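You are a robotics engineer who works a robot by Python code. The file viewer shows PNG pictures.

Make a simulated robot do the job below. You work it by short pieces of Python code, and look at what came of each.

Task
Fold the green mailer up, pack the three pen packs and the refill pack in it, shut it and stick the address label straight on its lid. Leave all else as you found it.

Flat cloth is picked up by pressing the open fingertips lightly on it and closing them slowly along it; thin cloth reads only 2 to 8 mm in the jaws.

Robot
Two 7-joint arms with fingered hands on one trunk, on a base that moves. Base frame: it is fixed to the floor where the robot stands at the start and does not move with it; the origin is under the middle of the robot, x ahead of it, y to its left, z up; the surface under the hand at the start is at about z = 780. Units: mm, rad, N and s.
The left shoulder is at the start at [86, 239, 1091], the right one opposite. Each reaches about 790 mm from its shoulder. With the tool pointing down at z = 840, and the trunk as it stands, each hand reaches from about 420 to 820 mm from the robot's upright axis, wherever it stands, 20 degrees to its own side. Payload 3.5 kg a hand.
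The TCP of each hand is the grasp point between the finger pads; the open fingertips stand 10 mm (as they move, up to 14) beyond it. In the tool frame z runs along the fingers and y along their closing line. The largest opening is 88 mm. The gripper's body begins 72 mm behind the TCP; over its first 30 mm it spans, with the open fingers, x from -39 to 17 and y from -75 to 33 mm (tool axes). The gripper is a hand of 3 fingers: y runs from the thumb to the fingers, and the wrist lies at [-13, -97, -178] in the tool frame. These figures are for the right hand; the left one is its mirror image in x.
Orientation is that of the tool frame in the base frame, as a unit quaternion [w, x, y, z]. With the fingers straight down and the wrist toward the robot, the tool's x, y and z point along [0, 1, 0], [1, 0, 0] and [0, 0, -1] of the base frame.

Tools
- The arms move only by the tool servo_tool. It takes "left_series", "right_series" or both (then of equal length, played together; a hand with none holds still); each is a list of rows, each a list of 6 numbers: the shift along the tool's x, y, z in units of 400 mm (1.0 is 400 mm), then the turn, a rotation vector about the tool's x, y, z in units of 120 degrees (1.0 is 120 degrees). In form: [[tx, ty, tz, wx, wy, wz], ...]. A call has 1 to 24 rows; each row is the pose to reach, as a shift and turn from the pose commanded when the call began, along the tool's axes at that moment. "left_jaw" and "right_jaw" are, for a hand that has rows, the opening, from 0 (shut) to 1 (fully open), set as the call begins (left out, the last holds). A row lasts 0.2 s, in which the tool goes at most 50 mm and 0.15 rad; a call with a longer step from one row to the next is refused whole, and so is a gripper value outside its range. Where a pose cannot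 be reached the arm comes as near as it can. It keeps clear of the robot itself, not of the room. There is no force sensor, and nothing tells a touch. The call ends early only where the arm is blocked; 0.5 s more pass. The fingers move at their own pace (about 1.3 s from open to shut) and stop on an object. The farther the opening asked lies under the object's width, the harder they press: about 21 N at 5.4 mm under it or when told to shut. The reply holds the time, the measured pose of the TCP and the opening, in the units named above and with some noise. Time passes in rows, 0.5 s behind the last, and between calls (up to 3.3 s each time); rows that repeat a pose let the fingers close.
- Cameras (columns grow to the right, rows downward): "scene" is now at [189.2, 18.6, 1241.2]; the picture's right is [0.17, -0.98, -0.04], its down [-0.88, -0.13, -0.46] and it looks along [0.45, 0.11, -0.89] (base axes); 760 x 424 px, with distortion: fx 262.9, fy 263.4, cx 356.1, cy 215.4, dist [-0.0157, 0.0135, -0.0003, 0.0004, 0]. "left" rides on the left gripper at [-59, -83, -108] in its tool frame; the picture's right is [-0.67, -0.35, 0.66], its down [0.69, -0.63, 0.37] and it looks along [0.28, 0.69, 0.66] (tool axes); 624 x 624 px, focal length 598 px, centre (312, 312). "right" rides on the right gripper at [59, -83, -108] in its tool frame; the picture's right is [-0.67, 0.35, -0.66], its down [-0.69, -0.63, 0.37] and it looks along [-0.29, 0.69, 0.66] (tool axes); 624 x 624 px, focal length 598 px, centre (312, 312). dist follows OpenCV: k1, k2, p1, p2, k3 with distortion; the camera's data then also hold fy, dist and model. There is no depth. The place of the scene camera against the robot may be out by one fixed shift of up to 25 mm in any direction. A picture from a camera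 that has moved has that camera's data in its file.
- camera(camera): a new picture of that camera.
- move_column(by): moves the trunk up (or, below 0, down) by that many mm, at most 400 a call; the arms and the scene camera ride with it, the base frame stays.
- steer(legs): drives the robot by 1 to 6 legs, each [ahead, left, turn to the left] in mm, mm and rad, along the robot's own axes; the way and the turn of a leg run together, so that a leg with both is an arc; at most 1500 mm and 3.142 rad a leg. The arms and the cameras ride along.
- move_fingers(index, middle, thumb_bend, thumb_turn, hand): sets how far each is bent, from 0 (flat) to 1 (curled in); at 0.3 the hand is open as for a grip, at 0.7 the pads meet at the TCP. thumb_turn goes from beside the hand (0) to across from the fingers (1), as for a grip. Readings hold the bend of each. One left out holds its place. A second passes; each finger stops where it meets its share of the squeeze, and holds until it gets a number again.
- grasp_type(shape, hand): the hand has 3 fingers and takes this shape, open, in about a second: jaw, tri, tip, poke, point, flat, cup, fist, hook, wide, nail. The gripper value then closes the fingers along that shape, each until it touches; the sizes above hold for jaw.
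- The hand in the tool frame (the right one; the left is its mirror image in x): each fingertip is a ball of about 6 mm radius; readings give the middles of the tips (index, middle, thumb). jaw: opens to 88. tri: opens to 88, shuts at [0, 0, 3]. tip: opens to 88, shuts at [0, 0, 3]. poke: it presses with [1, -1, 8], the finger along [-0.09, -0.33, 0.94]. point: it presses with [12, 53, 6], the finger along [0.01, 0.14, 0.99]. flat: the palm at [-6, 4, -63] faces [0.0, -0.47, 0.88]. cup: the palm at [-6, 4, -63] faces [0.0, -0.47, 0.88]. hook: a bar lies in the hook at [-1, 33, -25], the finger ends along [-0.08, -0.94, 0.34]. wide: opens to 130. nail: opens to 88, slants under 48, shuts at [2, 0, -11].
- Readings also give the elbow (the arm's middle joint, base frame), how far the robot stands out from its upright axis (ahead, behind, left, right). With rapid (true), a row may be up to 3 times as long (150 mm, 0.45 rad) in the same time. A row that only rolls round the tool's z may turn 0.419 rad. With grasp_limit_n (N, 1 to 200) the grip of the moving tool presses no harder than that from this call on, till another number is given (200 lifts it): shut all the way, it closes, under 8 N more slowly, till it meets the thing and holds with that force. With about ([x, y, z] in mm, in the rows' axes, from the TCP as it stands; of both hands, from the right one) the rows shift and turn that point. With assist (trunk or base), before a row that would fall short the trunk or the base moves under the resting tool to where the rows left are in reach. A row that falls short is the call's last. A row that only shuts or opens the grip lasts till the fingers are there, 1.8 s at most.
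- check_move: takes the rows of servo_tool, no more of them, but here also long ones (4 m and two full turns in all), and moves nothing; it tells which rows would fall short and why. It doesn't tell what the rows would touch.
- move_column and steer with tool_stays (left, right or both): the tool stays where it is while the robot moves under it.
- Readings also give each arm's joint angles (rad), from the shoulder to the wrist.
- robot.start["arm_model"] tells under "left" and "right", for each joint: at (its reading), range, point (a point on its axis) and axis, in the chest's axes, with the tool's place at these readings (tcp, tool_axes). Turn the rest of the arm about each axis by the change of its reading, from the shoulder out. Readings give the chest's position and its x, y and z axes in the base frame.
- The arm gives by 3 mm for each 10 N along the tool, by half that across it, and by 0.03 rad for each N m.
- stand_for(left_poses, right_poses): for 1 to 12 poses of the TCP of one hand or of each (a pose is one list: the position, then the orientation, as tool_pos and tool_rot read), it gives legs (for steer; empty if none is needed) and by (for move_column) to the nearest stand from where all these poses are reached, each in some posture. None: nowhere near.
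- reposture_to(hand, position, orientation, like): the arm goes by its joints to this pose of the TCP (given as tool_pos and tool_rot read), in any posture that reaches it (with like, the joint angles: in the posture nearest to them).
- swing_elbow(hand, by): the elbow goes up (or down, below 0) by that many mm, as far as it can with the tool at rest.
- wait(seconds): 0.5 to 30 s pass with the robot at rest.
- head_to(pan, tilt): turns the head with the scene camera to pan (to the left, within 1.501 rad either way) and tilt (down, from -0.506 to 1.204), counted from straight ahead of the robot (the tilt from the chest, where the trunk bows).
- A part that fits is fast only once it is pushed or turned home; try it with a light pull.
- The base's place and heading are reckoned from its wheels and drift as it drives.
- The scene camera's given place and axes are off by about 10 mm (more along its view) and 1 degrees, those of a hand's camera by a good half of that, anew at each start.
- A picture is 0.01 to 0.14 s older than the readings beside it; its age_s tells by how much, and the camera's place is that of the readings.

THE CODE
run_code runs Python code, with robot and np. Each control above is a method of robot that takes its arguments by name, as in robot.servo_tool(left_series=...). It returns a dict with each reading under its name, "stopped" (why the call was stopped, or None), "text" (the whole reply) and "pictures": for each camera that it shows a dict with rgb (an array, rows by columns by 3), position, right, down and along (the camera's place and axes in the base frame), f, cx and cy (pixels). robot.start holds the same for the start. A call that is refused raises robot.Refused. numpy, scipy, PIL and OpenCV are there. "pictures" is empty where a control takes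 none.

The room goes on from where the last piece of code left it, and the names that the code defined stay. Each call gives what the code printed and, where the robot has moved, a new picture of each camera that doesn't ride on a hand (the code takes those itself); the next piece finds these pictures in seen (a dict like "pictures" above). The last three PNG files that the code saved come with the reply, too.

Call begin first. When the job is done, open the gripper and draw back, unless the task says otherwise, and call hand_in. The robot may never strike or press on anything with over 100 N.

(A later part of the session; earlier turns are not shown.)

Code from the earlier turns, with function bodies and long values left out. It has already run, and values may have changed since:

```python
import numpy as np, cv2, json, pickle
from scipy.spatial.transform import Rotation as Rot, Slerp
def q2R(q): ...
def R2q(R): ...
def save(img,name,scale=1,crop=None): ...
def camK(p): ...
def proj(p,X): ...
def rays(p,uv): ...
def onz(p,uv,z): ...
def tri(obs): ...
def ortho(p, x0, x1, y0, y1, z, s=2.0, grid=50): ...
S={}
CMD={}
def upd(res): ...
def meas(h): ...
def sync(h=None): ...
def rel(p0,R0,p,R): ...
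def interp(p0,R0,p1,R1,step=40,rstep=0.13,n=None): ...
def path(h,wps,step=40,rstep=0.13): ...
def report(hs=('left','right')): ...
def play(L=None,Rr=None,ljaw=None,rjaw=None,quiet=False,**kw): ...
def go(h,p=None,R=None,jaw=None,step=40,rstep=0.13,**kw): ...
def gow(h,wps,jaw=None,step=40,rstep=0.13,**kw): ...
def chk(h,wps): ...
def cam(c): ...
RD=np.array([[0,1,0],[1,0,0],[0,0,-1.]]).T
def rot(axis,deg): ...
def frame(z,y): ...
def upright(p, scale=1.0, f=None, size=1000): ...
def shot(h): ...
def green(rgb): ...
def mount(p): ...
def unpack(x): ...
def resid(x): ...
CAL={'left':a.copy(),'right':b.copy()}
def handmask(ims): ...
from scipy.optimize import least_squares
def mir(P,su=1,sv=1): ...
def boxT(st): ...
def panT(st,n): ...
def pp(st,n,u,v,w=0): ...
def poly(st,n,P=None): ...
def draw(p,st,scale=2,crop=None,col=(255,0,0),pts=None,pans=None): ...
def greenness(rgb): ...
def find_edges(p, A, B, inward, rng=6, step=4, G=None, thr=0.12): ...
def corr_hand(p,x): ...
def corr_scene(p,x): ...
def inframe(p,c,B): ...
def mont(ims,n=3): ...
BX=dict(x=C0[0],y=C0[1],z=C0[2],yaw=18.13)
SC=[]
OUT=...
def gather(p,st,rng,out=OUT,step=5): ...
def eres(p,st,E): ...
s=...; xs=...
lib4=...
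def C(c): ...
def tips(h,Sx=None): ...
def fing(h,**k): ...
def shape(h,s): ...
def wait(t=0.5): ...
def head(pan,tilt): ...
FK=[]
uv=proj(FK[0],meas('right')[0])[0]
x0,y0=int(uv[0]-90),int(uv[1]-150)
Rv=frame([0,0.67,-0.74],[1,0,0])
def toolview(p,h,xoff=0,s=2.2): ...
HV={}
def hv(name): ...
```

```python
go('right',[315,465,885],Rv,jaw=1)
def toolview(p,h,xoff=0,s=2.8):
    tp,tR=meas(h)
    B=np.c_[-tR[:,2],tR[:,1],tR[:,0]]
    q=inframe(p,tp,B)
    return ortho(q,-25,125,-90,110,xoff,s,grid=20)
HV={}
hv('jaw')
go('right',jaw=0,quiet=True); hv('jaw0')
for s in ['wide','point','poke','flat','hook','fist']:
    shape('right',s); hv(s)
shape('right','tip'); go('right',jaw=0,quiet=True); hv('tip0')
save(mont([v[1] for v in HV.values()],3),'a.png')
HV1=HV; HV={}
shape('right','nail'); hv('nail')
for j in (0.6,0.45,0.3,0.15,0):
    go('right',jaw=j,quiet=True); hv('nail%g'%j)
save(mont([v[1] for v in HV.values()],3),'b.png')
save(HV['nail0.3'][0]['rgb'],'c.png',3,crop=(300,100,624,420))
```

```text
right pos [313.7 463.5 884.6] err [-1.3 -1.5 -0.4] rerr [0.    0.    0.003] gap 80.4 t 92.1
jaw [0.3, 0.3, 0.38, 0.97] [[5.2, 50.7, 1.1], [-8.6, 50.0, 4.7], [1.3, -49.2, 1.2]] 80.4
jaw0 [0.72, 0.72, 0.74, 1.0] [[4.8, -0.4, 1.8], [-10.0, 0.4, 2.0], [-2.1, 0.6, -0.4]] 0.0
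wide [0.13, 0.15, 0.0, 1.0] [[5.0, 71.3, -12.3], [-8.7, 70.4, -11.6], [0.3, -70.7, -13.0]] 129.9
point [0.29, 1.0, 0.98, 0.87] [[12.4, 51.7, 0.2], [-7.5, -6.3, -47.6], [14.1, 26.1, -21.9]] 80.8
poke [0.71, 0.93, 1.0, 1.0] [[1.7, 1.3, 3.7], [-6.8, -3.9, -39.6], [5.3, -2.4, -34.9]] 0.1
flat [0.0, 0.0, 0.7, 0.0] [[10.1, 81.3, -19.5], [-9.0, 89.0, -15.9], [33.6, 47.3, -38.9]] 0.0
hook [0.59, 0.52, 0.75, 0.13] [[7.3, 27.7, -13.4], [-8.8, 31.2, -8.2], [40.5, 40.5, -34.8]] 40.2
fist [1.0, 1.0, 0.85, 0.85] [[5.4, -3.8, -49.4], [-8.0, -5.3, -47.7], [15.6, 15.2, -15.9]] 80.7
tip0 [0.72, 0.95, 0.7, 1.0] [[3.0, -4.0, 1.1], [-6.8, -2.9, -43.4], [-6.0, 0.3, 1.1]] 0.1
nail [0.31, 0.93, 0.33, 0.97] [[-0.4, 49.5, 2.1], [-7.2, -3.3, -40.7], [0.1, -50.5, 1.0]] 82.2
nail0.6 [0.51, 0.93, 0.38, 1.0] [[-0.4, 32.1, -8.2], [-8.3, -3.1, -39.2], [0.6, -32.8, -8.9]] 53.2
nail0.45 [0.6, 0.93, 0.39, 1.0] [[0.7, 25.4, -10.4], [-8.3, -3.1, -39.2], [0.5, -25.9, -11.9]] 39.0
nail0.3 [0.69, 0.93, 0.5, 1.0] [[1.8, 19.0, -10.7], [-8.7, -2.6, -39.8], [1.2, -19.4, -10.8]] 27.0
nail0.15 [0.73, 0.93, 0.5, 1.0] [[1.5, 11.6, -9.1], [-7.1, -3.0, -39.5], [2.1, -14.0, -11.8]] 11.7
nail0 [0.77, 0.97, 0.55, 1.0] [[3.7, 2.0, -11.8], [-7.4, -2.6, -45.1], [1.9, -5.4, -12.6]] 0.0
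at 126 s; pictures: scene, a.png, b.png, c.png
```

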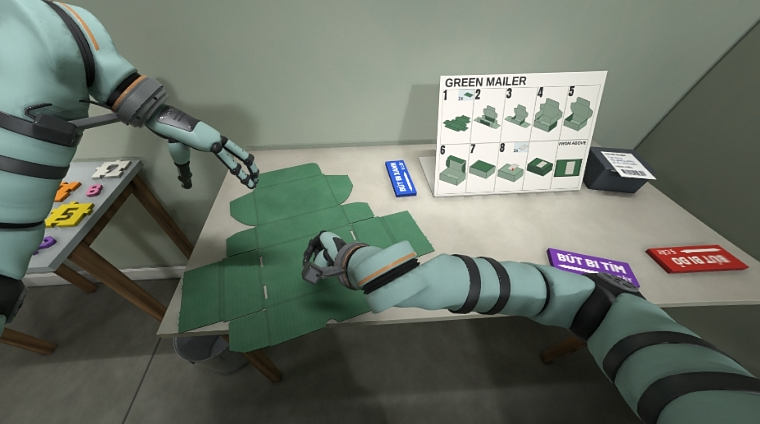

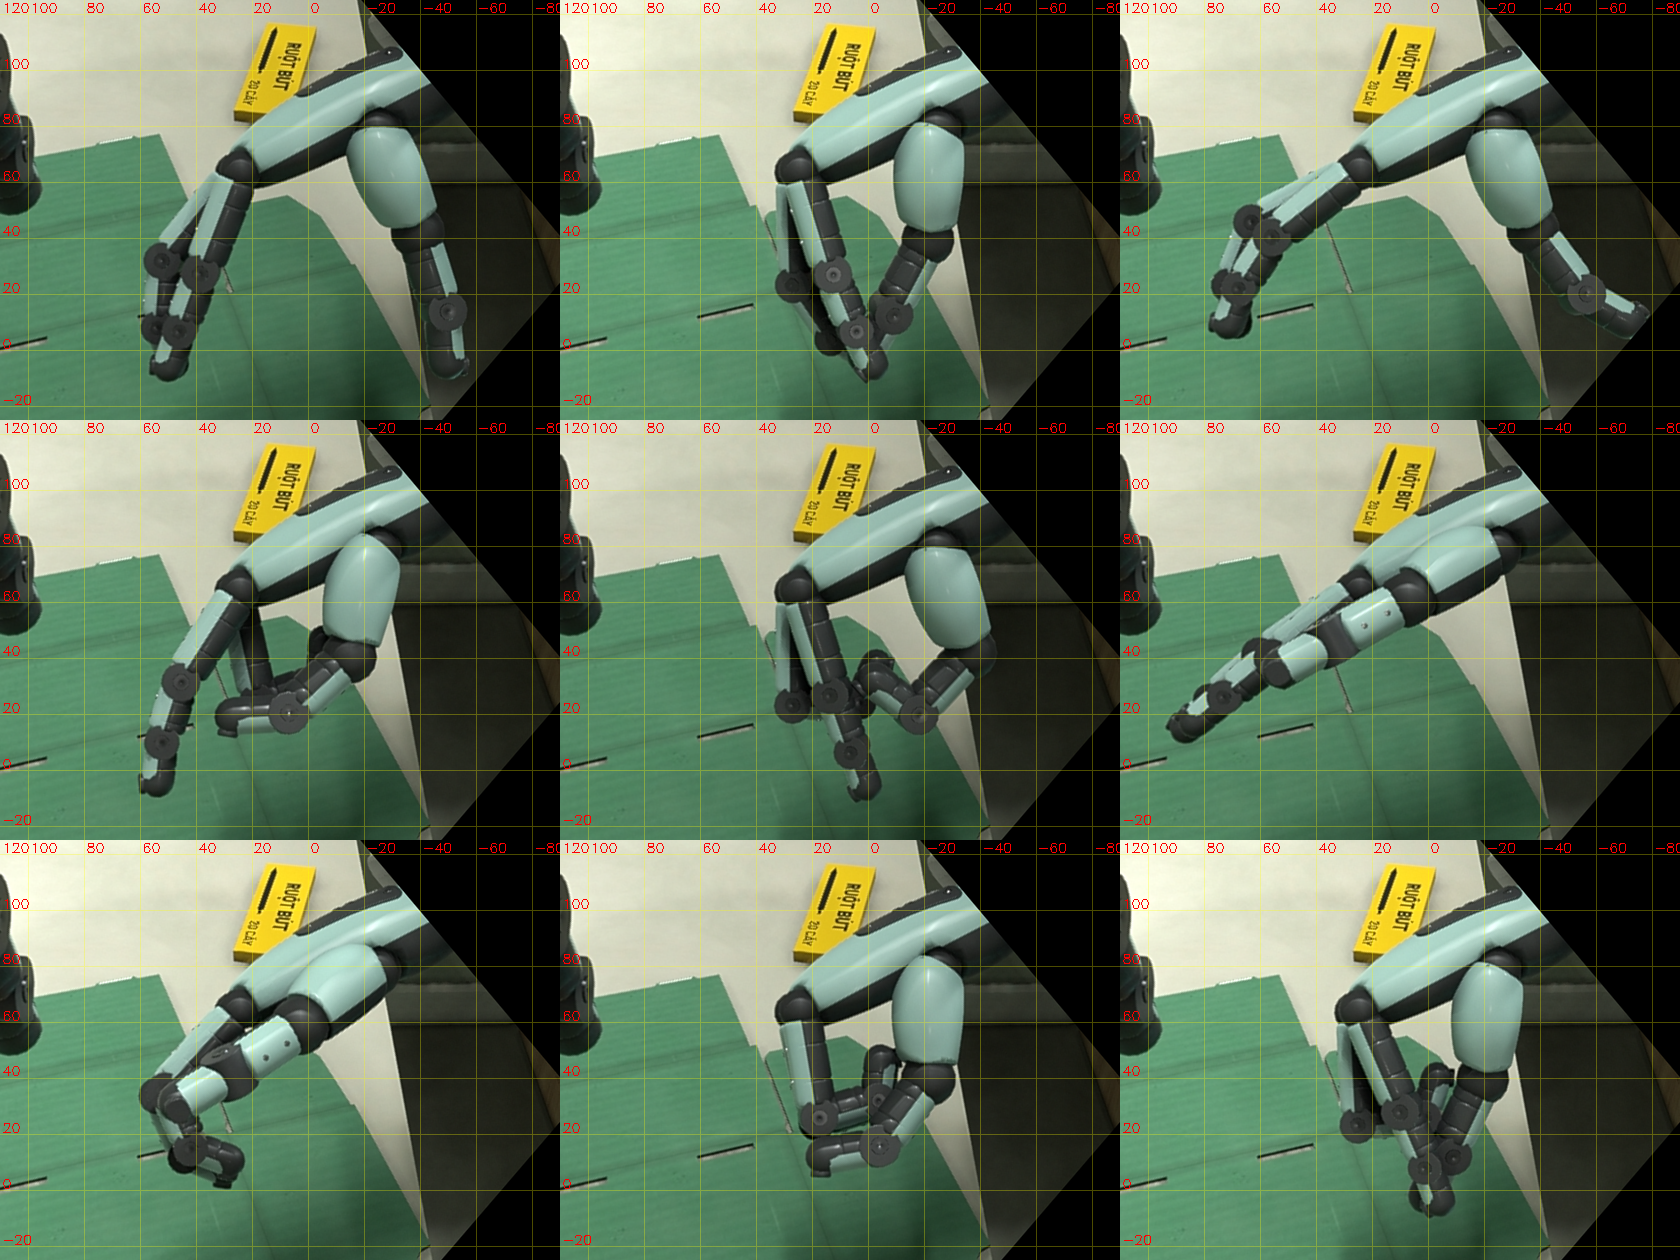

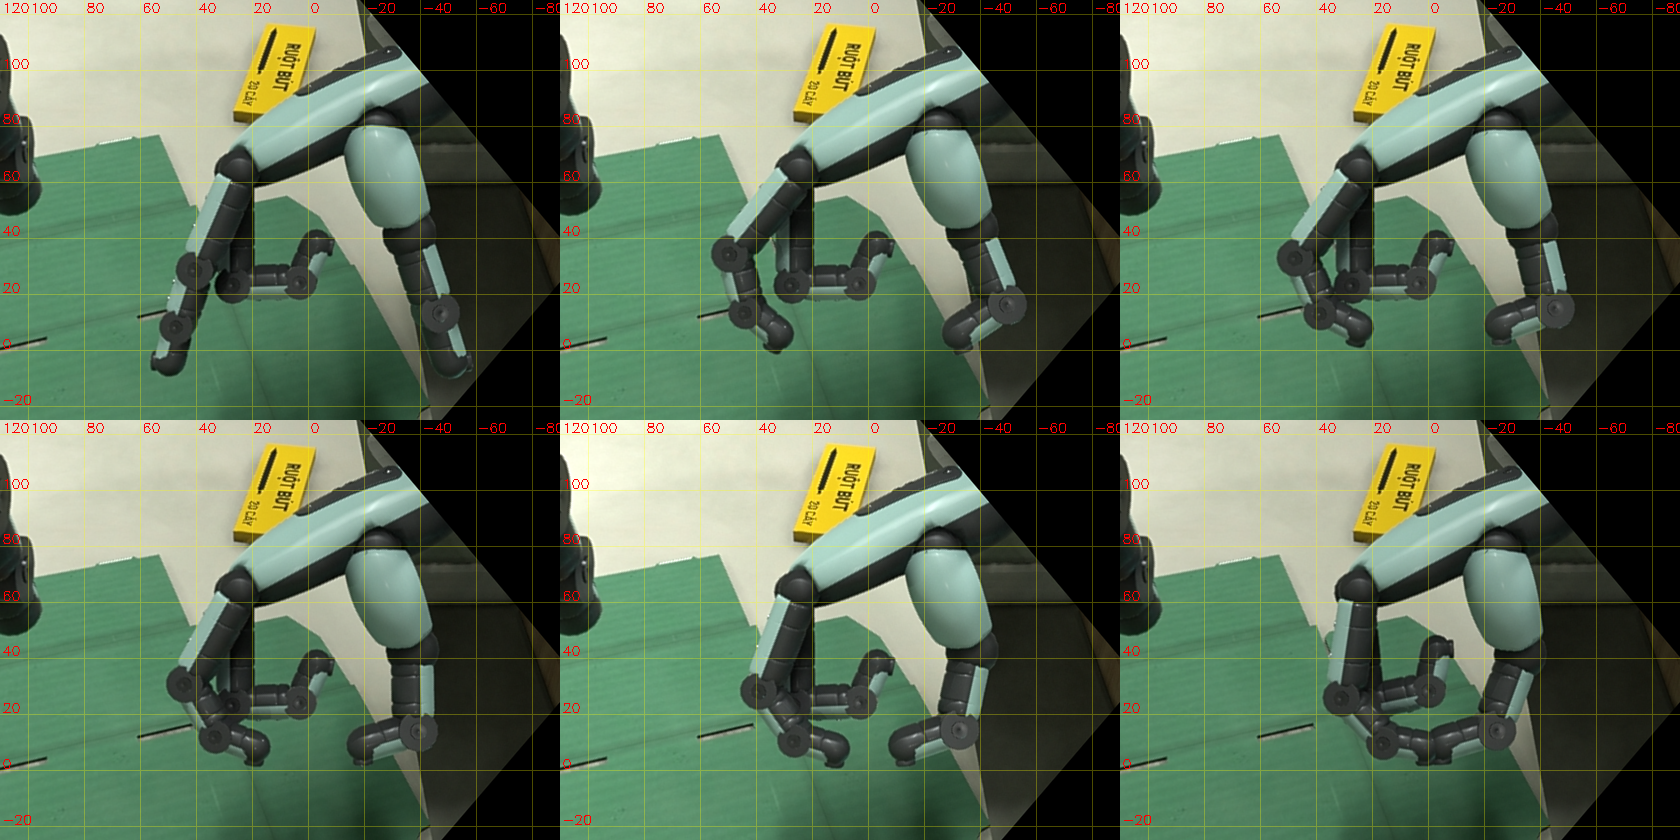

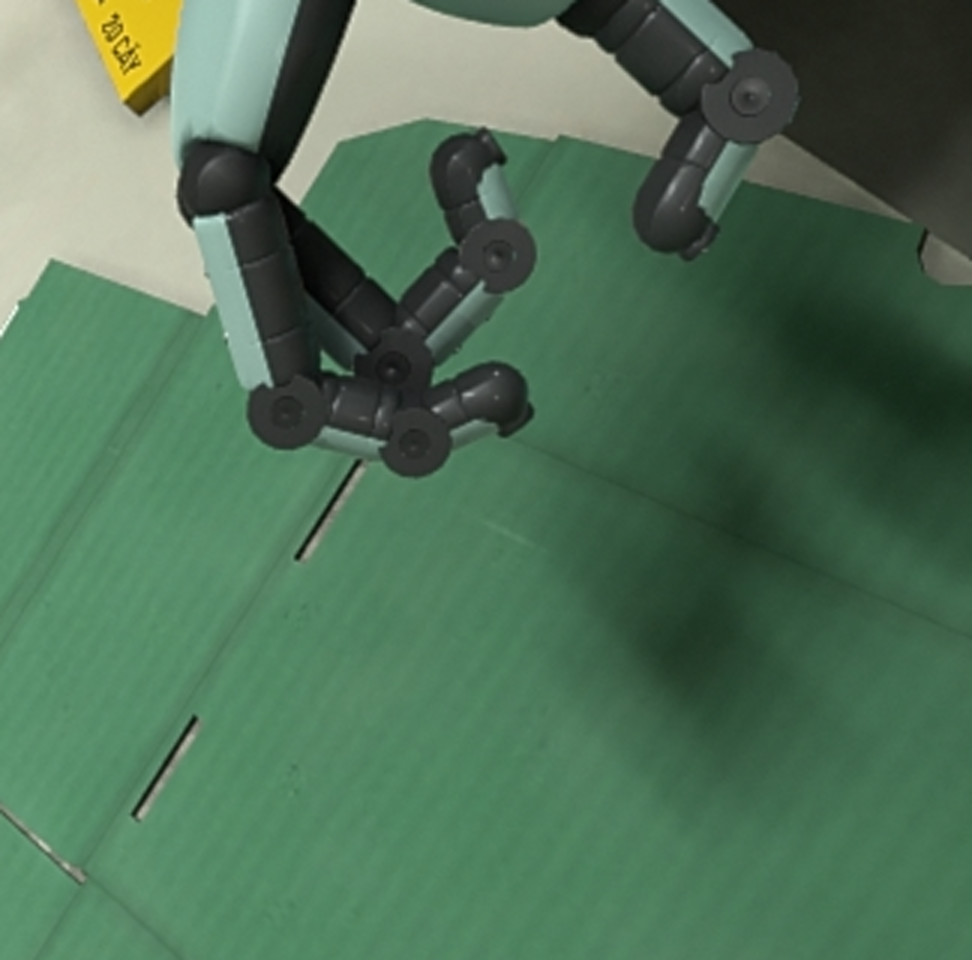

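```python
pickle.dump({k:v[1:] for k,v in {**HV1,**HV}.items()},open('hv.pkl','wb'))
lib5=r'''
def fgo(h,p=None,R=None,jaw=None,fix=True,**kw):
    # free-air move: resync, go, and trim what is left
    keep=CMD[h]; sync(h)
    p=keep[0] if p is None else np.array(p,float); R=keep[1] if R is None else R
    r=go(h,p,R,jaw,quiet=True,**kw)
    if r['stopped']: return r
    if fix:
        m,mR=meas(h)
        if np.linalg.norm(m-p)>1.2 or Rot.from_matrix(mR.T@R).magnitude()>0.008:
            sync(h); r=go(h,p,R,quiet=True)
    report([h]); return r
def step(h,d,n=1,**kw):
    p,R=CMD[h]; s=interp(p,R,p+np.array(d,float),R,n=n)
    return play(L=s,quiet=True,**kw) if h=='left' else play(Rr=s,quiet=True,**kw)
def look(st=None,name='s.png',crop=(120,60,520,380),scale=3,pts=None):
    p=C('scene'); save(draw(p,st,scale,crop=crop,pts=pts),name); return p
'''
open('lib5.py','w').write(lib5); exec(lib5)
fgo('right',[330,200,950],RD); shape('right','jaw')
g=pp(BX,'base',20,0); Rg=rot('z',18.1)@RD
fgo('left',[g[0],g[1],900],Rg)
fgo('left',[g[0],g[1],797],Rg)
for k in range(9):
    step('left',[0,0,-1]); print(CMD['left'][0][2].round(1),S['left_tool_pos'],tips('left')[:,2].round(1),S['left_bend'])
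    if S['left_tool_pos'][2]-CMD['left'][0][2]>1.5: break
head(0.1,0.8)
```

```text
right pos [329.1 200.1 947.7] err [-0.9  0.1 -2.3] rerr [-0.003 -0.     0.001] gap 0.0 t 128.5
left pos [408.4 471.9 898.9] err [-0.1 -1.2 -1.1] rerr [-0.005  0.006 -0.002] gap 87.5 t 133.8
left pos [408.5 472.3 797.3] err [ 0.  -0.8  0.3] rerr [-0.004 -0.005 -0.002] gap 87.5 t 135.1
796.0 [408.2, 474.1, 795.7] [793.8 792.6 794.8] [0.3, 0.3, 0.3, 0.97]
795.0 [408.9, 475.1, 795.3] [793.3 792.2 794.5] [0.3, 0.3, 0.3, 0.97]
794.0 [409.1, 475.3, 793.1] [791.1 789.9 792.4] [0.3, 0.3, 0.3, 0.97]
793.0 [408.5, 473.1, 793.1] [791.1 789.9 792.4] [0.3, 0.3, 0.3, 0.97]
792.0 [408.6, 473.4, 792.6] [790.6 789.4 791.9] [0.3, 0.3, 0.3, 0.97]
791.0 [410.0, 474.9, 790.6] [788.8 788.3 789.6] [0.3, 0.3, 0.3, 0.97]
790.0 [410.1, 474.7, 790.1] [788.3 787.9 789.1] [0.3, 0.29, 0.3, 0.97]
789.0 [409.2, 472.6, 790.3] [788.6 788.2 789.2] [0.3, 0.29, 0.3, 0.97]
788.0 [409.7, 474.7, 789.5] [788.  787.6 787.4] [0.3, 0.3, 0.29, 0.97]
at 141 s; pictures: scene
```

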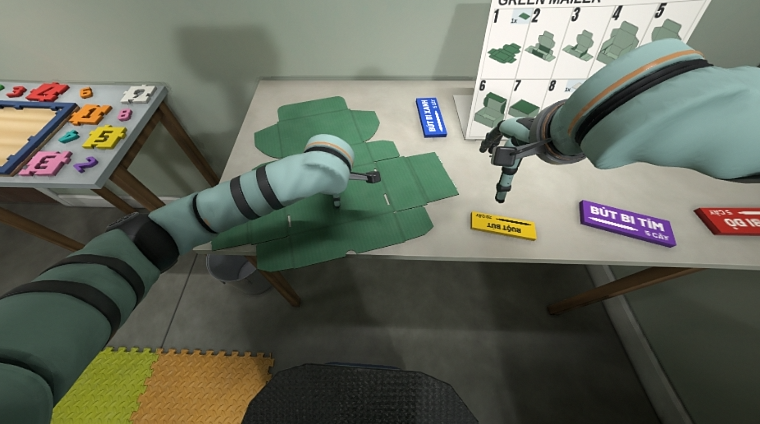

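```python
BX['z']=781.7
BT=dict(BX,x=336,y=495,yaw=1.5)
g=pp(BT,'base',20,0); off=CMD['left'][0][:2]-pp(BX,'base',20,0)[:2]
go('left',[g[0]+off[0],g[1]+off[1],CMD['left'][0][2]-0.5],rot('z',-16.6)@CMD['left'][1],step=8,rstep=0.03)
print(tips('left'))
p=look(BT)
```

```text
left pos [359.6 495.6 790.4] err [3.6 0.1 2.9] rerr [-0.003 -0.017  0.002] gap 79.4 t 143.2
[[409.344 492.101 789.355]
 [408.935 507.292 788.109]
 [314.84  494.628 788.241]]
at 143 s; pictures: scene, s.png
```

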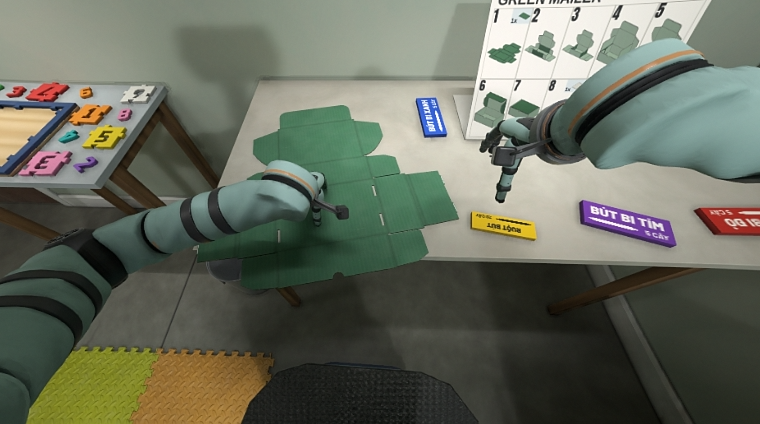

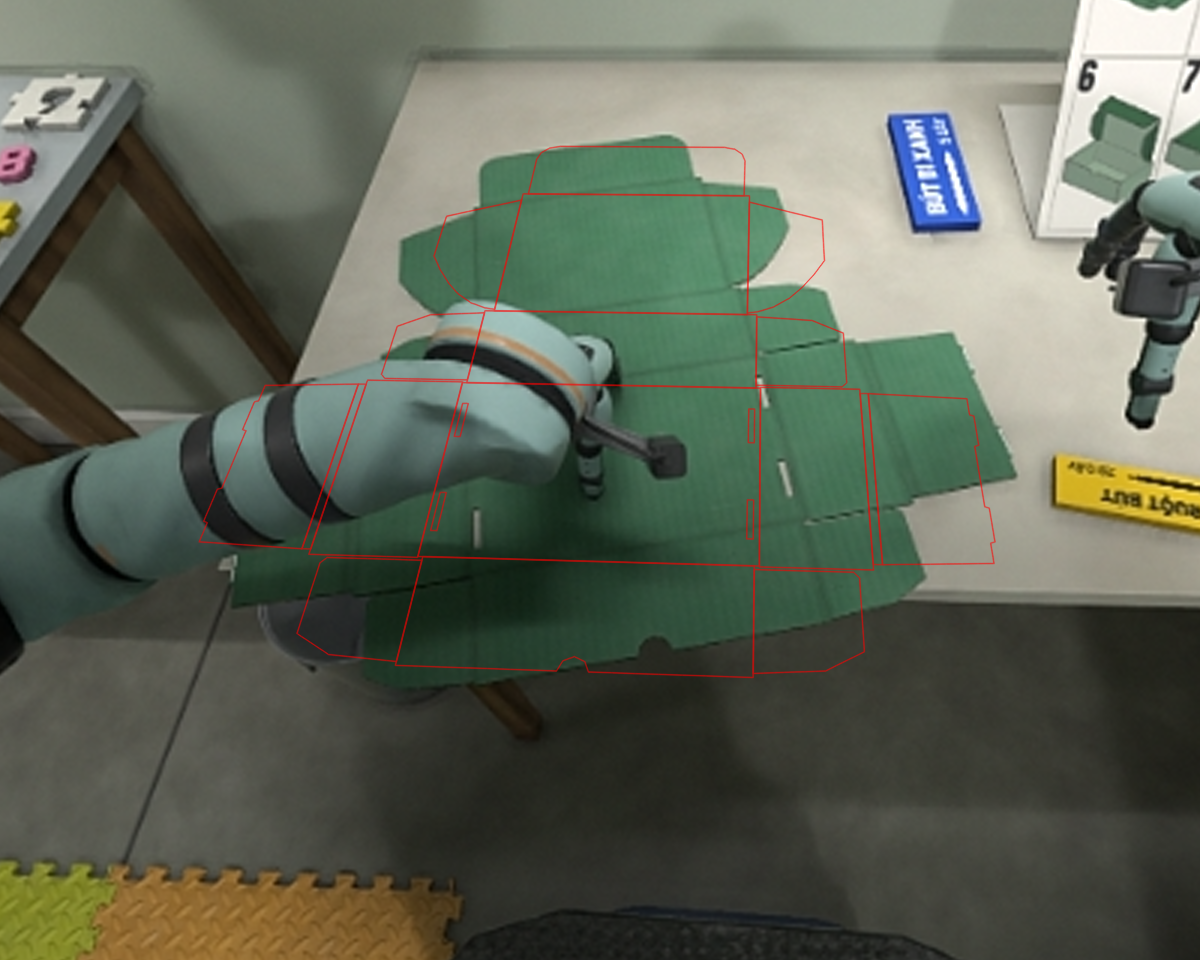

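```python
lib6=r'''
def gather(p,st,rng,out,step=5):
    G=greenness(p['rgb']); E=[]
    for n,idx in out.items():
        Q=poly(st,n); cen=Q.mean(0)
        for i in idx:
            A,B=Q[i],Q[(i+1)%len(Q)]
            inw=cen-(A+B)/2; inw-=(B-A)*(inw@(B-A))/((B-A)@(B-A)); inw/=np.linalg.norm(inw)
            for t,q,nn in find_edges(p,A,B,inw,rng,step,G): E.append((n,i,t,q,nn))
    return E
def eres(p,st,E):
    if not E: return np.zeros(0)
    Qs={n:poly(st,n) for n in {e[0] for e in E}}
    X=np.array([Qs[n][i]*(1-t)+Qs[n][(i+1)%len(Qs[n])]*t for n,i,t,_,_ in E])
    return ((proj(p,X)-np.array([e[3] for e in E]))*np.array([e[4] for e in E])).sum(1)
OUT={'T':range(0,9),'WL':range(3,8),'WR':range(3,8),'BL':[2,3],'BR':[2,3],'FL':[2,3,4],'FR':[2,3,4],'F':[1,6],'IL':[0,5,10],'IR':[0,5,10],'SL':[0,2],'SR':[0,2]}
def fit(ps,st,keys=('x','y','yaw'),out=OUT,rngs=(14,8,4,3)):
    if isinstance(ps,dict): ps=[ps]
    st=dict(st)
    for rng in rngs:
        Es=[gather(p,st,rng,out) for p in ps]
        x0=np.array([st.get(k,0) for k in keys],float)
        f=lambda x: np.concatenate([eres(p,{**st,**dict(zip(keys,x))},E) for p,E in zip(ps,Es)]+[(x-x0)/30])
        s=least_squares(f,x0,loss='cauchy',f_scale=max(0.5,rng/6)); st.update(zip(keys,[float(v) for v in s.x]))
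    r=f(s.x); print('fit',{k:round(st[k],1) for k in keys},'n',len(r),'med %.2f'%np.median(np.abs(r)))
    return st
def fitpts(obs,st,keys):
    # obs: (picture, panel, u, v, (col,row))
    x0=np.array([st.get(k,0) for k in keys],float)
    f=lambda x: np.concatenate([proj(p,pp({**st,**dict(zip(keys,x))},n,u,v))[0]-np.array(uv) for p,n,u,v,uv in obs]+[(x-x0)/200])
    s=least_squares(f,x0,loss='soft_l1'); st={**st,**dict(zip(keys,[float(v) for v in s.x]))}
    print('fit',{k:round(st[k],1) for k in keys},'res',f(s.x)[:2*len(obs)].round(1)); return st
'''
open('lib6.py','w').write(lib6); exec(lib6)
step('left',[0,0,30]); fgo('left',[330,680,950],RD,fix=False)
p=C('scene')
BX=fit(p,dict(BX,x=355,y=475,yaw=15),rngs=(20,14,8,4,3))
save(draw(p,BX,3,crop=(120,60,520,380)),'s.png')
```

```text
left pos [328.8 679.9 946.6] err [-1.2 -0.1 -3.4] rerr [-0.001  0.001  0.   ] gap 81.8 t 147.3
fit {'x': 345.1, 'y': 476.4, 'yaw': 13.8} n 359 med 0.29
at 147 s; pictures: scene, s.png
```

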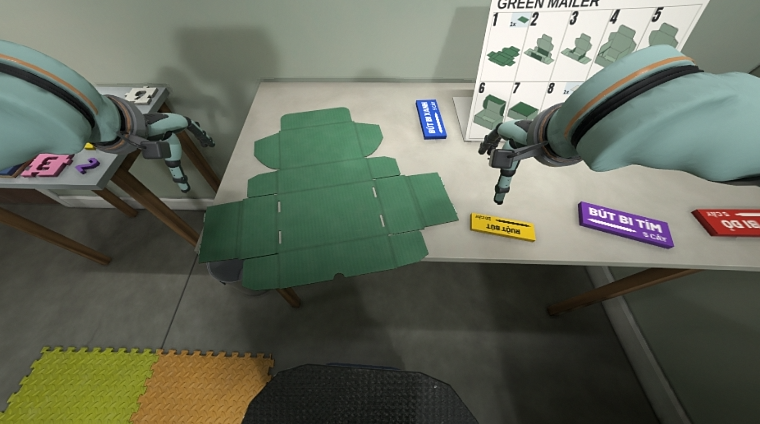

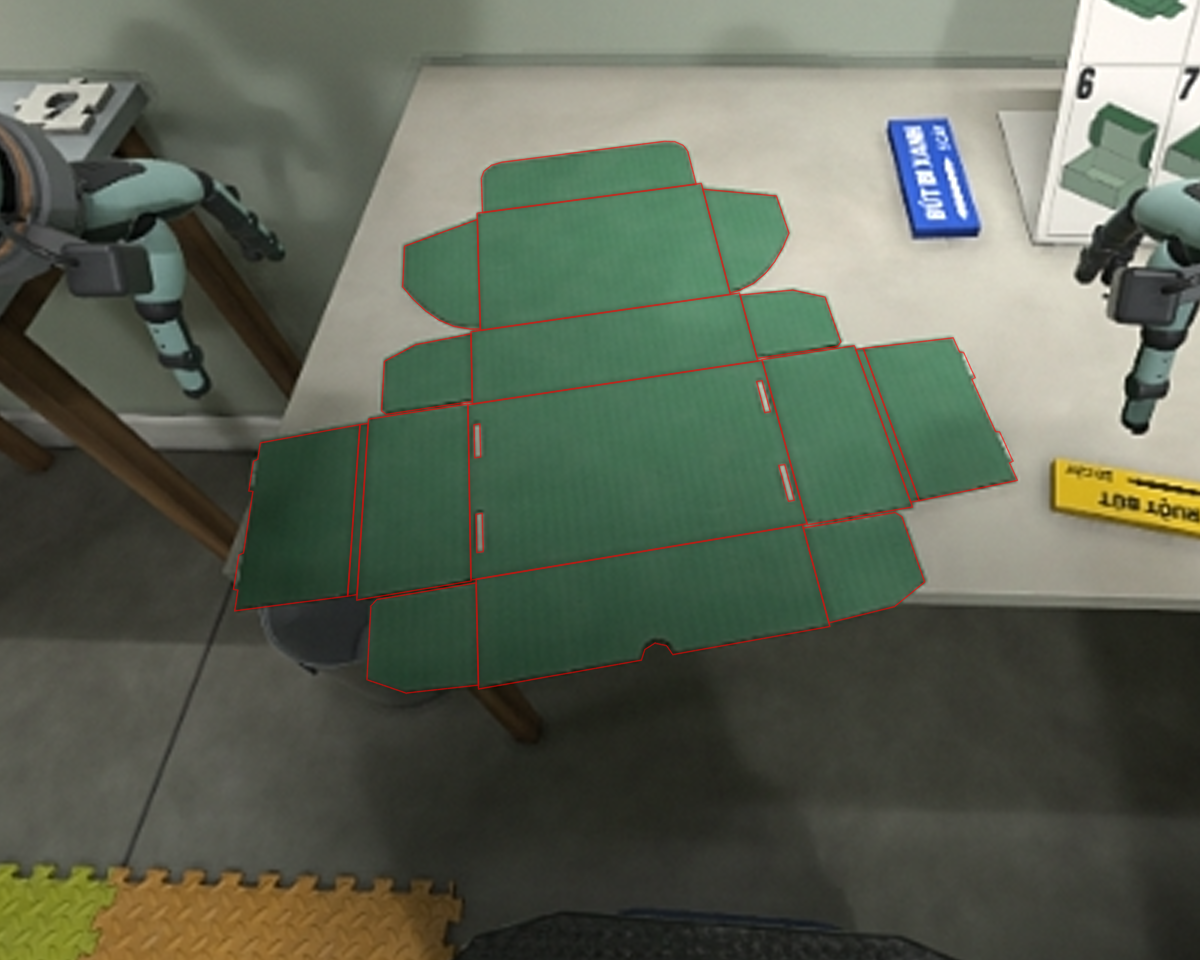

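```python
def both(pl,Rl,pr,Rr_,step=40,rstep=0.13,free=True,**kw):
    if free: sync()
    a=interp(*CMD['left'],pl,Rl,step,rstep); b=interp(*CMD['right'],pr,Rr_,step,rstep); n=max(len(a),len(b))
    return play(interp(*CMD['left'],pl,Rl,n=n),interp(*CMD['right'],pr,Rr_,n=n),**kw)
def dragby(st0,st1,stepmm=6):
    T0=boxT(st0); n=int(max(np.hypot(st1['x']-st0['x'],st1['y']-st0['y'])/stepmm,abs(st1['yaw']-st0['yaw'])/1.5))+1
    seq={}
    for h in('left','right'):
        p,R=CMD[h]; seq[h]=[]
        for k in range(1,n+1):
            s={**st0,**{q:st0[q]+(st1[q]-st0[q])*k/n for q in('x','y','yaw')}}; D=boxT(s)@np.linalg.inv(T0)
            seq[h].append((D[:3,:3]@p+D[:3,3],D[:3,:3]@R))
    return play(seq['left'],seq['right'])
go('left',jaw=1,quiet=True); go('right',jaw=1,quiet=True)
Rg=rot('z',BX['yaw'])@RD
gl=pp(BX,'base',40,145); gr=pp(BX,'base',40,-145)
up=np.array([0,0,1.])
both(gl+up*80,Rg,gr+up*80,Rg)
both(gl+up*14,Rg,gr+up*14,Rg)
both(gl+up*7,Rg,gr+up*7,Rg,step=3)
print(tips('left'),tips('right'))
dragby(BX,BT)
print(tips('left'),tips('right'))
p=look(BT)
```

```text
left pos [349.8 629.  863.9] err [0.5 2.3 2.2] rerr [-0.001 -0.002 -0.009] gap 81.8 t 149.9
right pos [418.2 347.4 862.9] err [-0.4  2.3  1.2] rerr [ 0.003 -0.002  0.003] gap 84.0 t 149.9
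left pos [351.4 625.1 798.1] err [ 2.1 -1.6  2.4] rerr [-0.002 -0.003 -0.   ] gap 81.8 t 151.3
right pos [419.  346.5 794. ] err [ 0.4  1.4 -1.7] rerr [ 0.002 -0.001 -0.006] gap 84.0 t 151.3
left pos [349.  627.3 791.2] err [-0.3  0.6  2.5] rerr [ 0.003 -0.01   0.007] gap 81.8 t 152.6
right pos [419.  343.3 791.9] err [ 0.4 -1.8  3.2] rerr [ 0.004 -0.008  0.004] gap 85.2 t 152.6
[[398.3   634.738 789.795]
 [396.467 648.923 789.015]
 [301.009 615.655 789.106]] [[465.838 360.495 790.744]
 [470.924 346.824 789.333]
 [370.703 331.208 790.263]]
left pos [371.4 640.5 791.4] err [-0.8 -0.5  2.7] rerr [ 0.002 -0.016  0.005] gap 81.8 t 154.9
right pos [380.9 347.4 790.7] err [ 1.1 -3.7  2. ] rerr [-0.001 -0.01   0.005] gap 84.8 t 154.9
[[421.152 637.148 790.267]
 [423.109 651.817 789.522]
 [320.746 639.025 789.411]] [[430.325 354.239 789.582]
 [430.497 339.435 788.402]
 [329.233 346.089 788.689]]
at 155 s; pictures: scene, s.png
```

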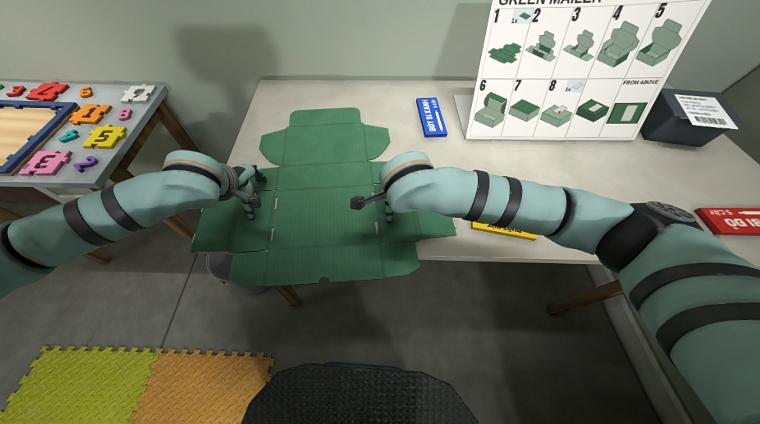

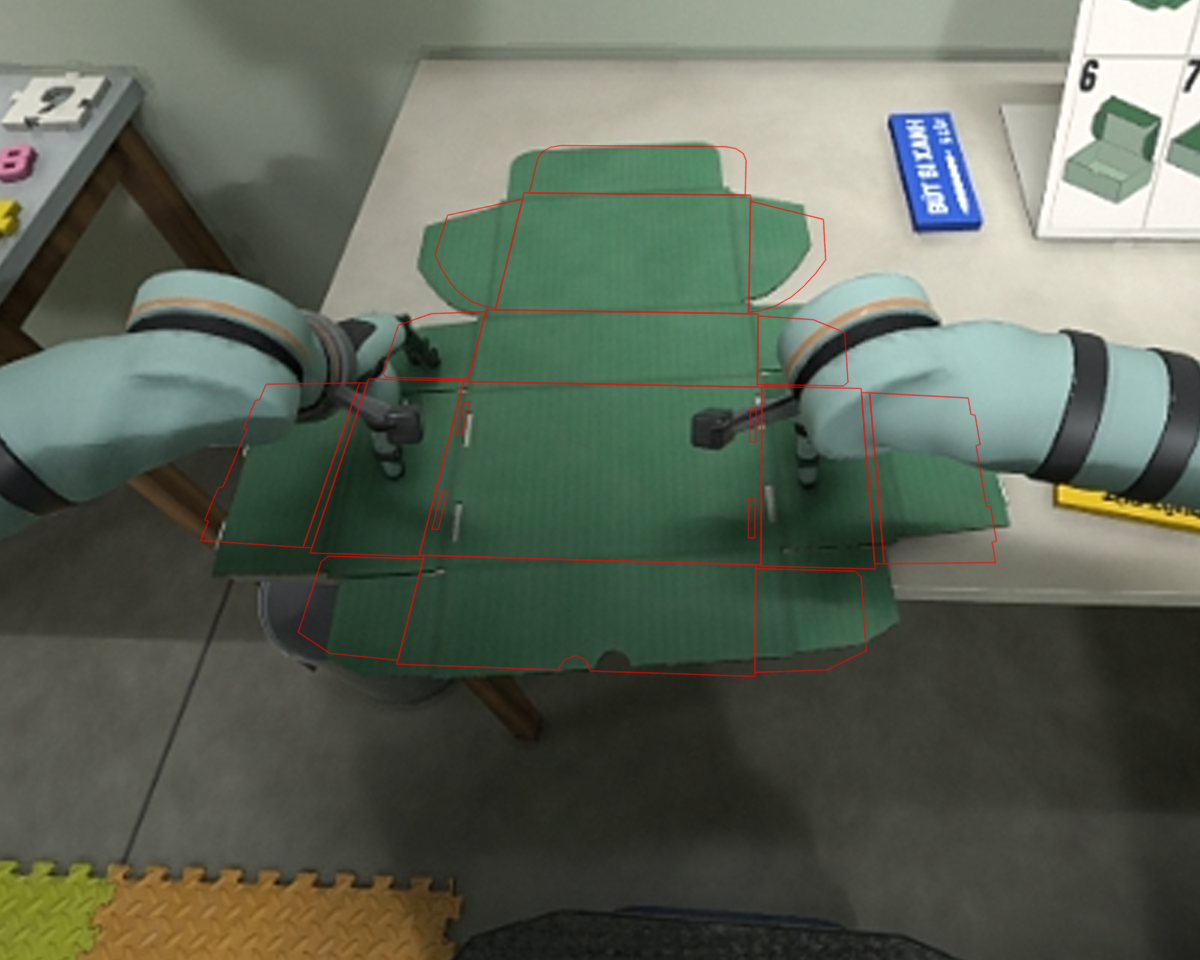

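```python
O2={k:OUT[k] for k in('T','WL','WR','F','FL','FR')}
for it in range(2):
    p=C('scene'); BX=fit(p,dict(BT,y=488,yaw=6) if it==0 else BX,out=O2)
    dragby(BX,BT)
p=C('scene'); BX=fit(p,BT,out=O2)
save(draw(p,BX,3,crop=(120,60,520,380)),'s.png')
```

```text
fit {'x': 336.5, 'y': 486.4, 'yaw': 7.0} n 213 med 0.29
left pos [383.7 645.3 792.3] err [-2.6 -0.1  3.6] rerr [ 0.004 -0.016  0.006] gap 78.6 t 157.1
right pos [366.  353.5 791.2] err [-0.1 -2.7  2.5] rerr [-0.    -0.003  0.006] gap 85.3 t 157.1
fit {'x': 330.5, 'y': 491.0, 'yaw': 3.8} n 212 med 0.27
left pos [397.  647.1 792. ] err [-1.1  0.   3.3] rerr [-0.001 -0.017  0.007] gap 82.0 t 158.4
right pos [365.3 355.9 791. ] err [-0.8 -2.9  2.3] rerr [-0.005 -0.01   0.003] gap 85.2 t 158.4
fit {'x': 331.4, 'y': 493.1, 'yaw': 2.8} n 212 med 0.26
at 159 s; pictures: scene, s.png
```

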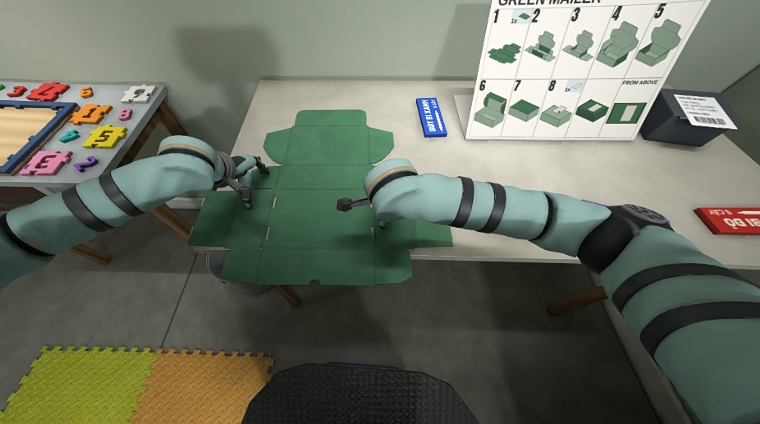

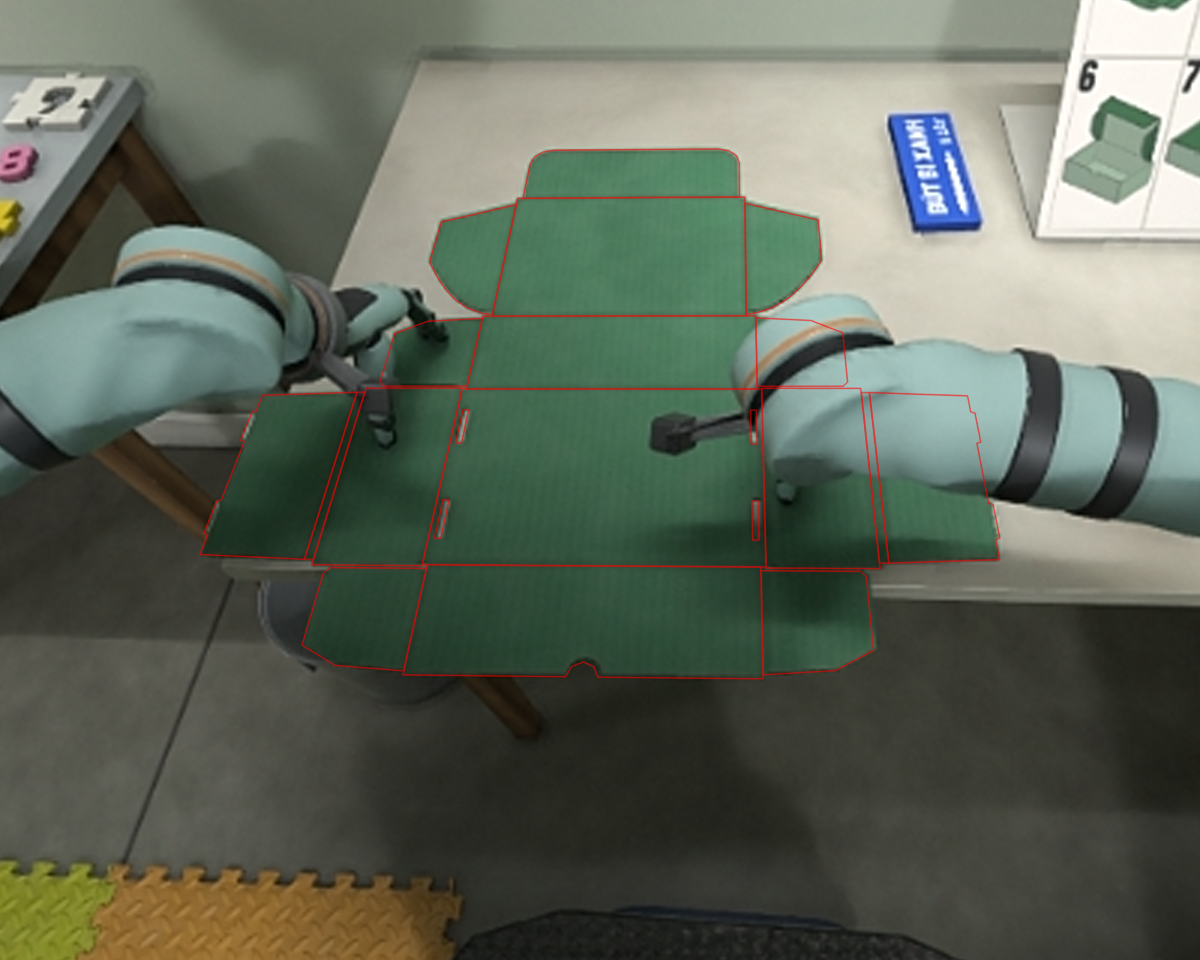

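```python
play(interp(*CMD['left'],CMD['left'][0]+[0,0,70],CMD['left'][1]),interp(*CMD['right'],CMD['right'][0]+[0,0,70],CMD['right'][1]))
sync()
def HR(yaw,pitch=0,roll=0):
    # yaw about z; pitch>0 swings the fingers forward (flatter hand); roll about the hand's forward axis
    return rot('z',yaw)@rot('y',-pitch)@rot('x',roll)@RD
FLAT={'right':np.array([-9,89,-16.]),'left':np.array([9,89,-16.])}
def tp(tip,R,off): return (np.array(tip,float)-R@np.array(off,float),R)
for yaw,pitch in [(50,0),(60,15),(70,20),(45,15)]:
    R=HR(yaw,pitch); print(yaw,pitch)
    chk('right',[tp([170,440,860],R,FLAT['right']),tp([190,450,765],R,FLAT['right']),tp([250,450,840],R,FLAT['right']),tp([300,450,830],R,FLAT['right'])])
chk('left',[(pp(BX,'base',25,30,8),HR(-70))])
```

```text
left pos [396.4 647.3 857.2] err [-1.7  0.2 -1.5] rerr [-0.001  0.004  0.003] gap 82.0 t 160.3
right pos [366.8 356.6 860.5] err [ 0.7 -2.2  1.8] rerr [-0.003 -0.003  0.006] gap 85.4 t 160.3
50 0
right hand would fall short: row 1, 2 (row 1: joint 4 at its end (1 is at the shoulder); short by 70.0 mm and 0.262 rad; another posture of the arm reaches the last pose; with assist the robot looks for a place from which the rows are in reach)
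right fingertips at the last pose, as now bent (base frame): [[263.0, 429.0, 811.0], [274.0, 420.0, 810.0], [202.0, 349.0, 812.0]]
60 15
right hand would fall short: row 1, 2 (row 1: joint 4 at its end (1 is at the shoulder); short by 79.0 mm and 0.384 rad; another posture of the arm reaches the last pose; with assist the robot looks for a place from which the rows are in reach)
right fingertips at the last pose, as now bent (base frame): [[270.0, 428.0, 801.0], [283.0, 422.0, 801.0], [226.0, 342.0, 776.0]]
70 20
right hand would fall short: row 1 (row 1: the arm would meet the robot's body; short by 42.0 mm and 0.244 rad; another posture of the arm reaches the last pose; with assist the robot looks for a place from which the rows are in reach)
right fingertips at the last pose, as now bent (base frame): [[275.0, 425.0, 799.0], [289.0, 422.0, 798.0], [247.0, 335.0, 765.0]]
45 15
right hand would fall short: row 1, 2 (row 1: joint 4 at its end (1 is at the shoulder); short by 91.0 mm and 0.314 rad; another posture of the arm reaches the last pose; with assist the robot looks for a place from which the rows are in reach)
right fingertips at the last pose, as now bent (base frame): [[265.0, 436.0, 801.0], [276.0, 427.0, 801.0], [200.0, 364.0, 776.0]]
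every row is in reach
left fingertips at the last pose, as now bent (base frame): [[368.0, 476.0, 786.0], [381.0, 481.0, 784.0], [338.0, 572.0, 787.0]]
at 160 s; pictures: scene
```

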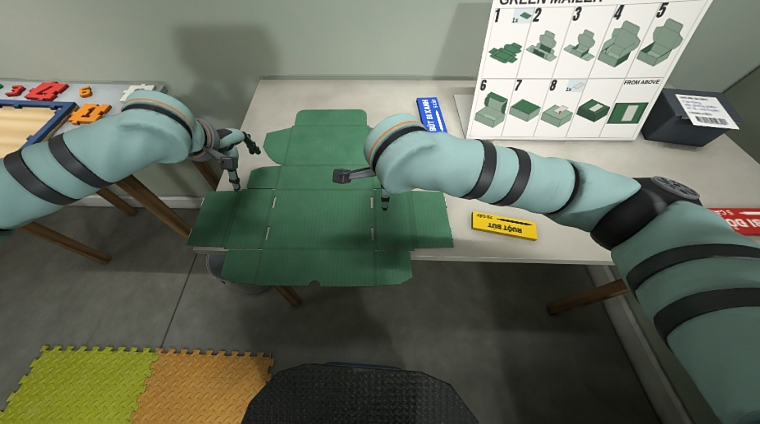

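```python
lib7=r'''
AM=robot.start['arm_model']
def chestT(Sx=None):
    Sx=Sx or S; T=np.eye(4); T[:3,:3]=np.array(Sx['chest axes']).T; T[:3,3]=Sx['chest position']; return T
def fk(h,q,Tc=None,full=False):
    m=AM[h]; T=np.eye(4) if Tc is None else Tc.copy(); pts=[];axs=[]
    for a0,p,ax,qi in zip(m['at'],m['point'],m['axis'],q):
        p=np.array(p);ax=np.array(ax);ax=ax/np.linalg.norm(ax)
        pts.append(T[:3,:3]@p+T[:3,3]); axs.append(T[:3,:3]@ax)
        R=Rot.from_rotvec(ax*(qi-a0)).as_matrix(); D=np.eye(4); D[:3,:3]=R; D[:3,3]=p-R@p; T=T@D
    p=T[:3,:3]@np.array(m['tcp'])+T[:3,3]; R=T[:3,:3]@np.array(m['tool_axes']).T
    return (p,R,np.array(pts),np.array(axs)) if full else (p,R)
def ik(h,p,R,q0,Tc,it=60):
    q=np.array(q0,float); rg=np.array(AM[h]['range']); mid=rg.mean(1)
    for k in range(it):
        p1,R1,pts,axs=fk(h,q,Tc,True)
        e=np.r_[(p-p1)/300,Rot.from_matrix(R@R1.T).as_rotvec()]
        if np.linalg.norm(e)<1e-3: break
        J=np.vstack([np.cross(axs,p1-pts).T/300,axs.T])
        dq=J.T@np.linalg.solve(J@J.T+1e-3*np.eye(6),e); dq*=min(1,0.3/np.abs(dq).max())
        q=np.clip(q+dq,rg[:,0]+.02,rg[:,1]-.02)
    return q,np.linalg.norm(e)
def HR(yaw,pitch=0,roll=0):
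    return rot('z',yaw)@rot('y',-pitch)@rot('x',roll)@RD
FLAT={'right':np.array([-9,89,-16.]),'left':np.array([9,89,-16.])}
def tp(tip,R,off): return (np.array(tip,float)-R@np.array(off,float),R)
def both(pl,Rl,pr,Rr_,step=40,rstep=0.13,free=True,**kw):
    if free: sync()
    a=interp(*CMD['left'],pl,Rl,step,rstep); b=interp(*CMD['right'],pr,Rr_,step,rstep); n=max(len(a),len(b))
    return play(interp(*CMD['left'],pl,Rl,n=n),interp(*CMD['right'],pr,Rr_,n=n),**kw)
up=np.array([0,0,1.])
'''
open('lib7.py','w').write(lib7); exec(lib7)
for h in('left','right'):
    p,R,pts,_=fk(h,S[h+'_joint angles'],chestT(),True); print(p-meas(h)[0],pts.round())
both([400,660,950],RD,[400,260,950],RD)
upd(robot.steer(legs=[[-130,0,0]])); sync(); print(S['robot x, y, heading'])
head(0.15,0.7)
p=C('scene'); BX=fit(p,BX)
save(draw(p,BX,3,crop=(150,80,550,380)),'s.png')
for yaw,pitch in [(50,0),(60,15),(45,15)]:
    R=HR(yaw,pitch); print(yaw,pitch)
    chk('right',[tp([170,440,860],R,FLAT['right']),tp([190,450,765],R,FLAT['right']),tp([250,450,840],R,FLAT['right']),tp([300,450,830],R,FLAT['right'])])
chk('left',[(pp(BX,'base',25,30,8),HR(-70))])
```

```text
[-1.292 -0.472  3.755] [[ -70.  562. 1088.]
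 [ -54.  627. 1091.]
 [ -15.  706. 1071.]
 [ 102.  877. 1023.]
 [ 181.  822. 1024.]
 [ 300.  670. 1039.]
 [ 333.  666.  995.]]
[-3.193  0.053  2.757] [[ -71.  216. 1088.]
 [ -49.  153. 1097.]
 [  30.  121. 1066.]
 [ 224.   74.  994.]
 [ 256.  164. 1003.]
 [ 265.  355. 1041.]
 [ 298.  351.  997.]]
left pos [399.  660.  949.7] err [-1.   0.  -0.3] rerr [-0.001  0.004 -0.003] gap 82.0 t 161.7
right pos [400.5 258.3 951. ] err [ 0.5 -1.7  1. ] rerr [ 0.003  0.003 -0.001] gap 85.4 t 161.7
[-276.2, 390.3, -0.003]
fit {'x': 329.8, 'y': 492.4, 'yaw': 2.8} n 342 med 0.22
50 0
every row is in reach
right fingertips at the last pose, as now bent (base frame): [[264.0, 430.0, 809.0], [276.0, 422.0, 808.0], [203.0, 351.0, 811.0]]
60 15
every row is in reach
right fingertips at the last pose, as now bent (base frame): [[272.0, 429.0, 800.0], [284.0, 423.0, 799.0], [227.0, 343.0, 775.0]]
45 15
every row is in reach
right fingertips at the last pose, as now bent (base frame): [[267.0, 438.0, 800.0], [278.0, 429.0, 799.0], [202.0, 366.0, 775.0]]
every row is in reach
left fingertips at the last pose, as now bent (base frame): [[365.0, 477.0, 784.0], [378.0, 482.0, 782.0], [336.0, 573.0, 785.0]]
at 165 s; pictures: scene, s.png
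```

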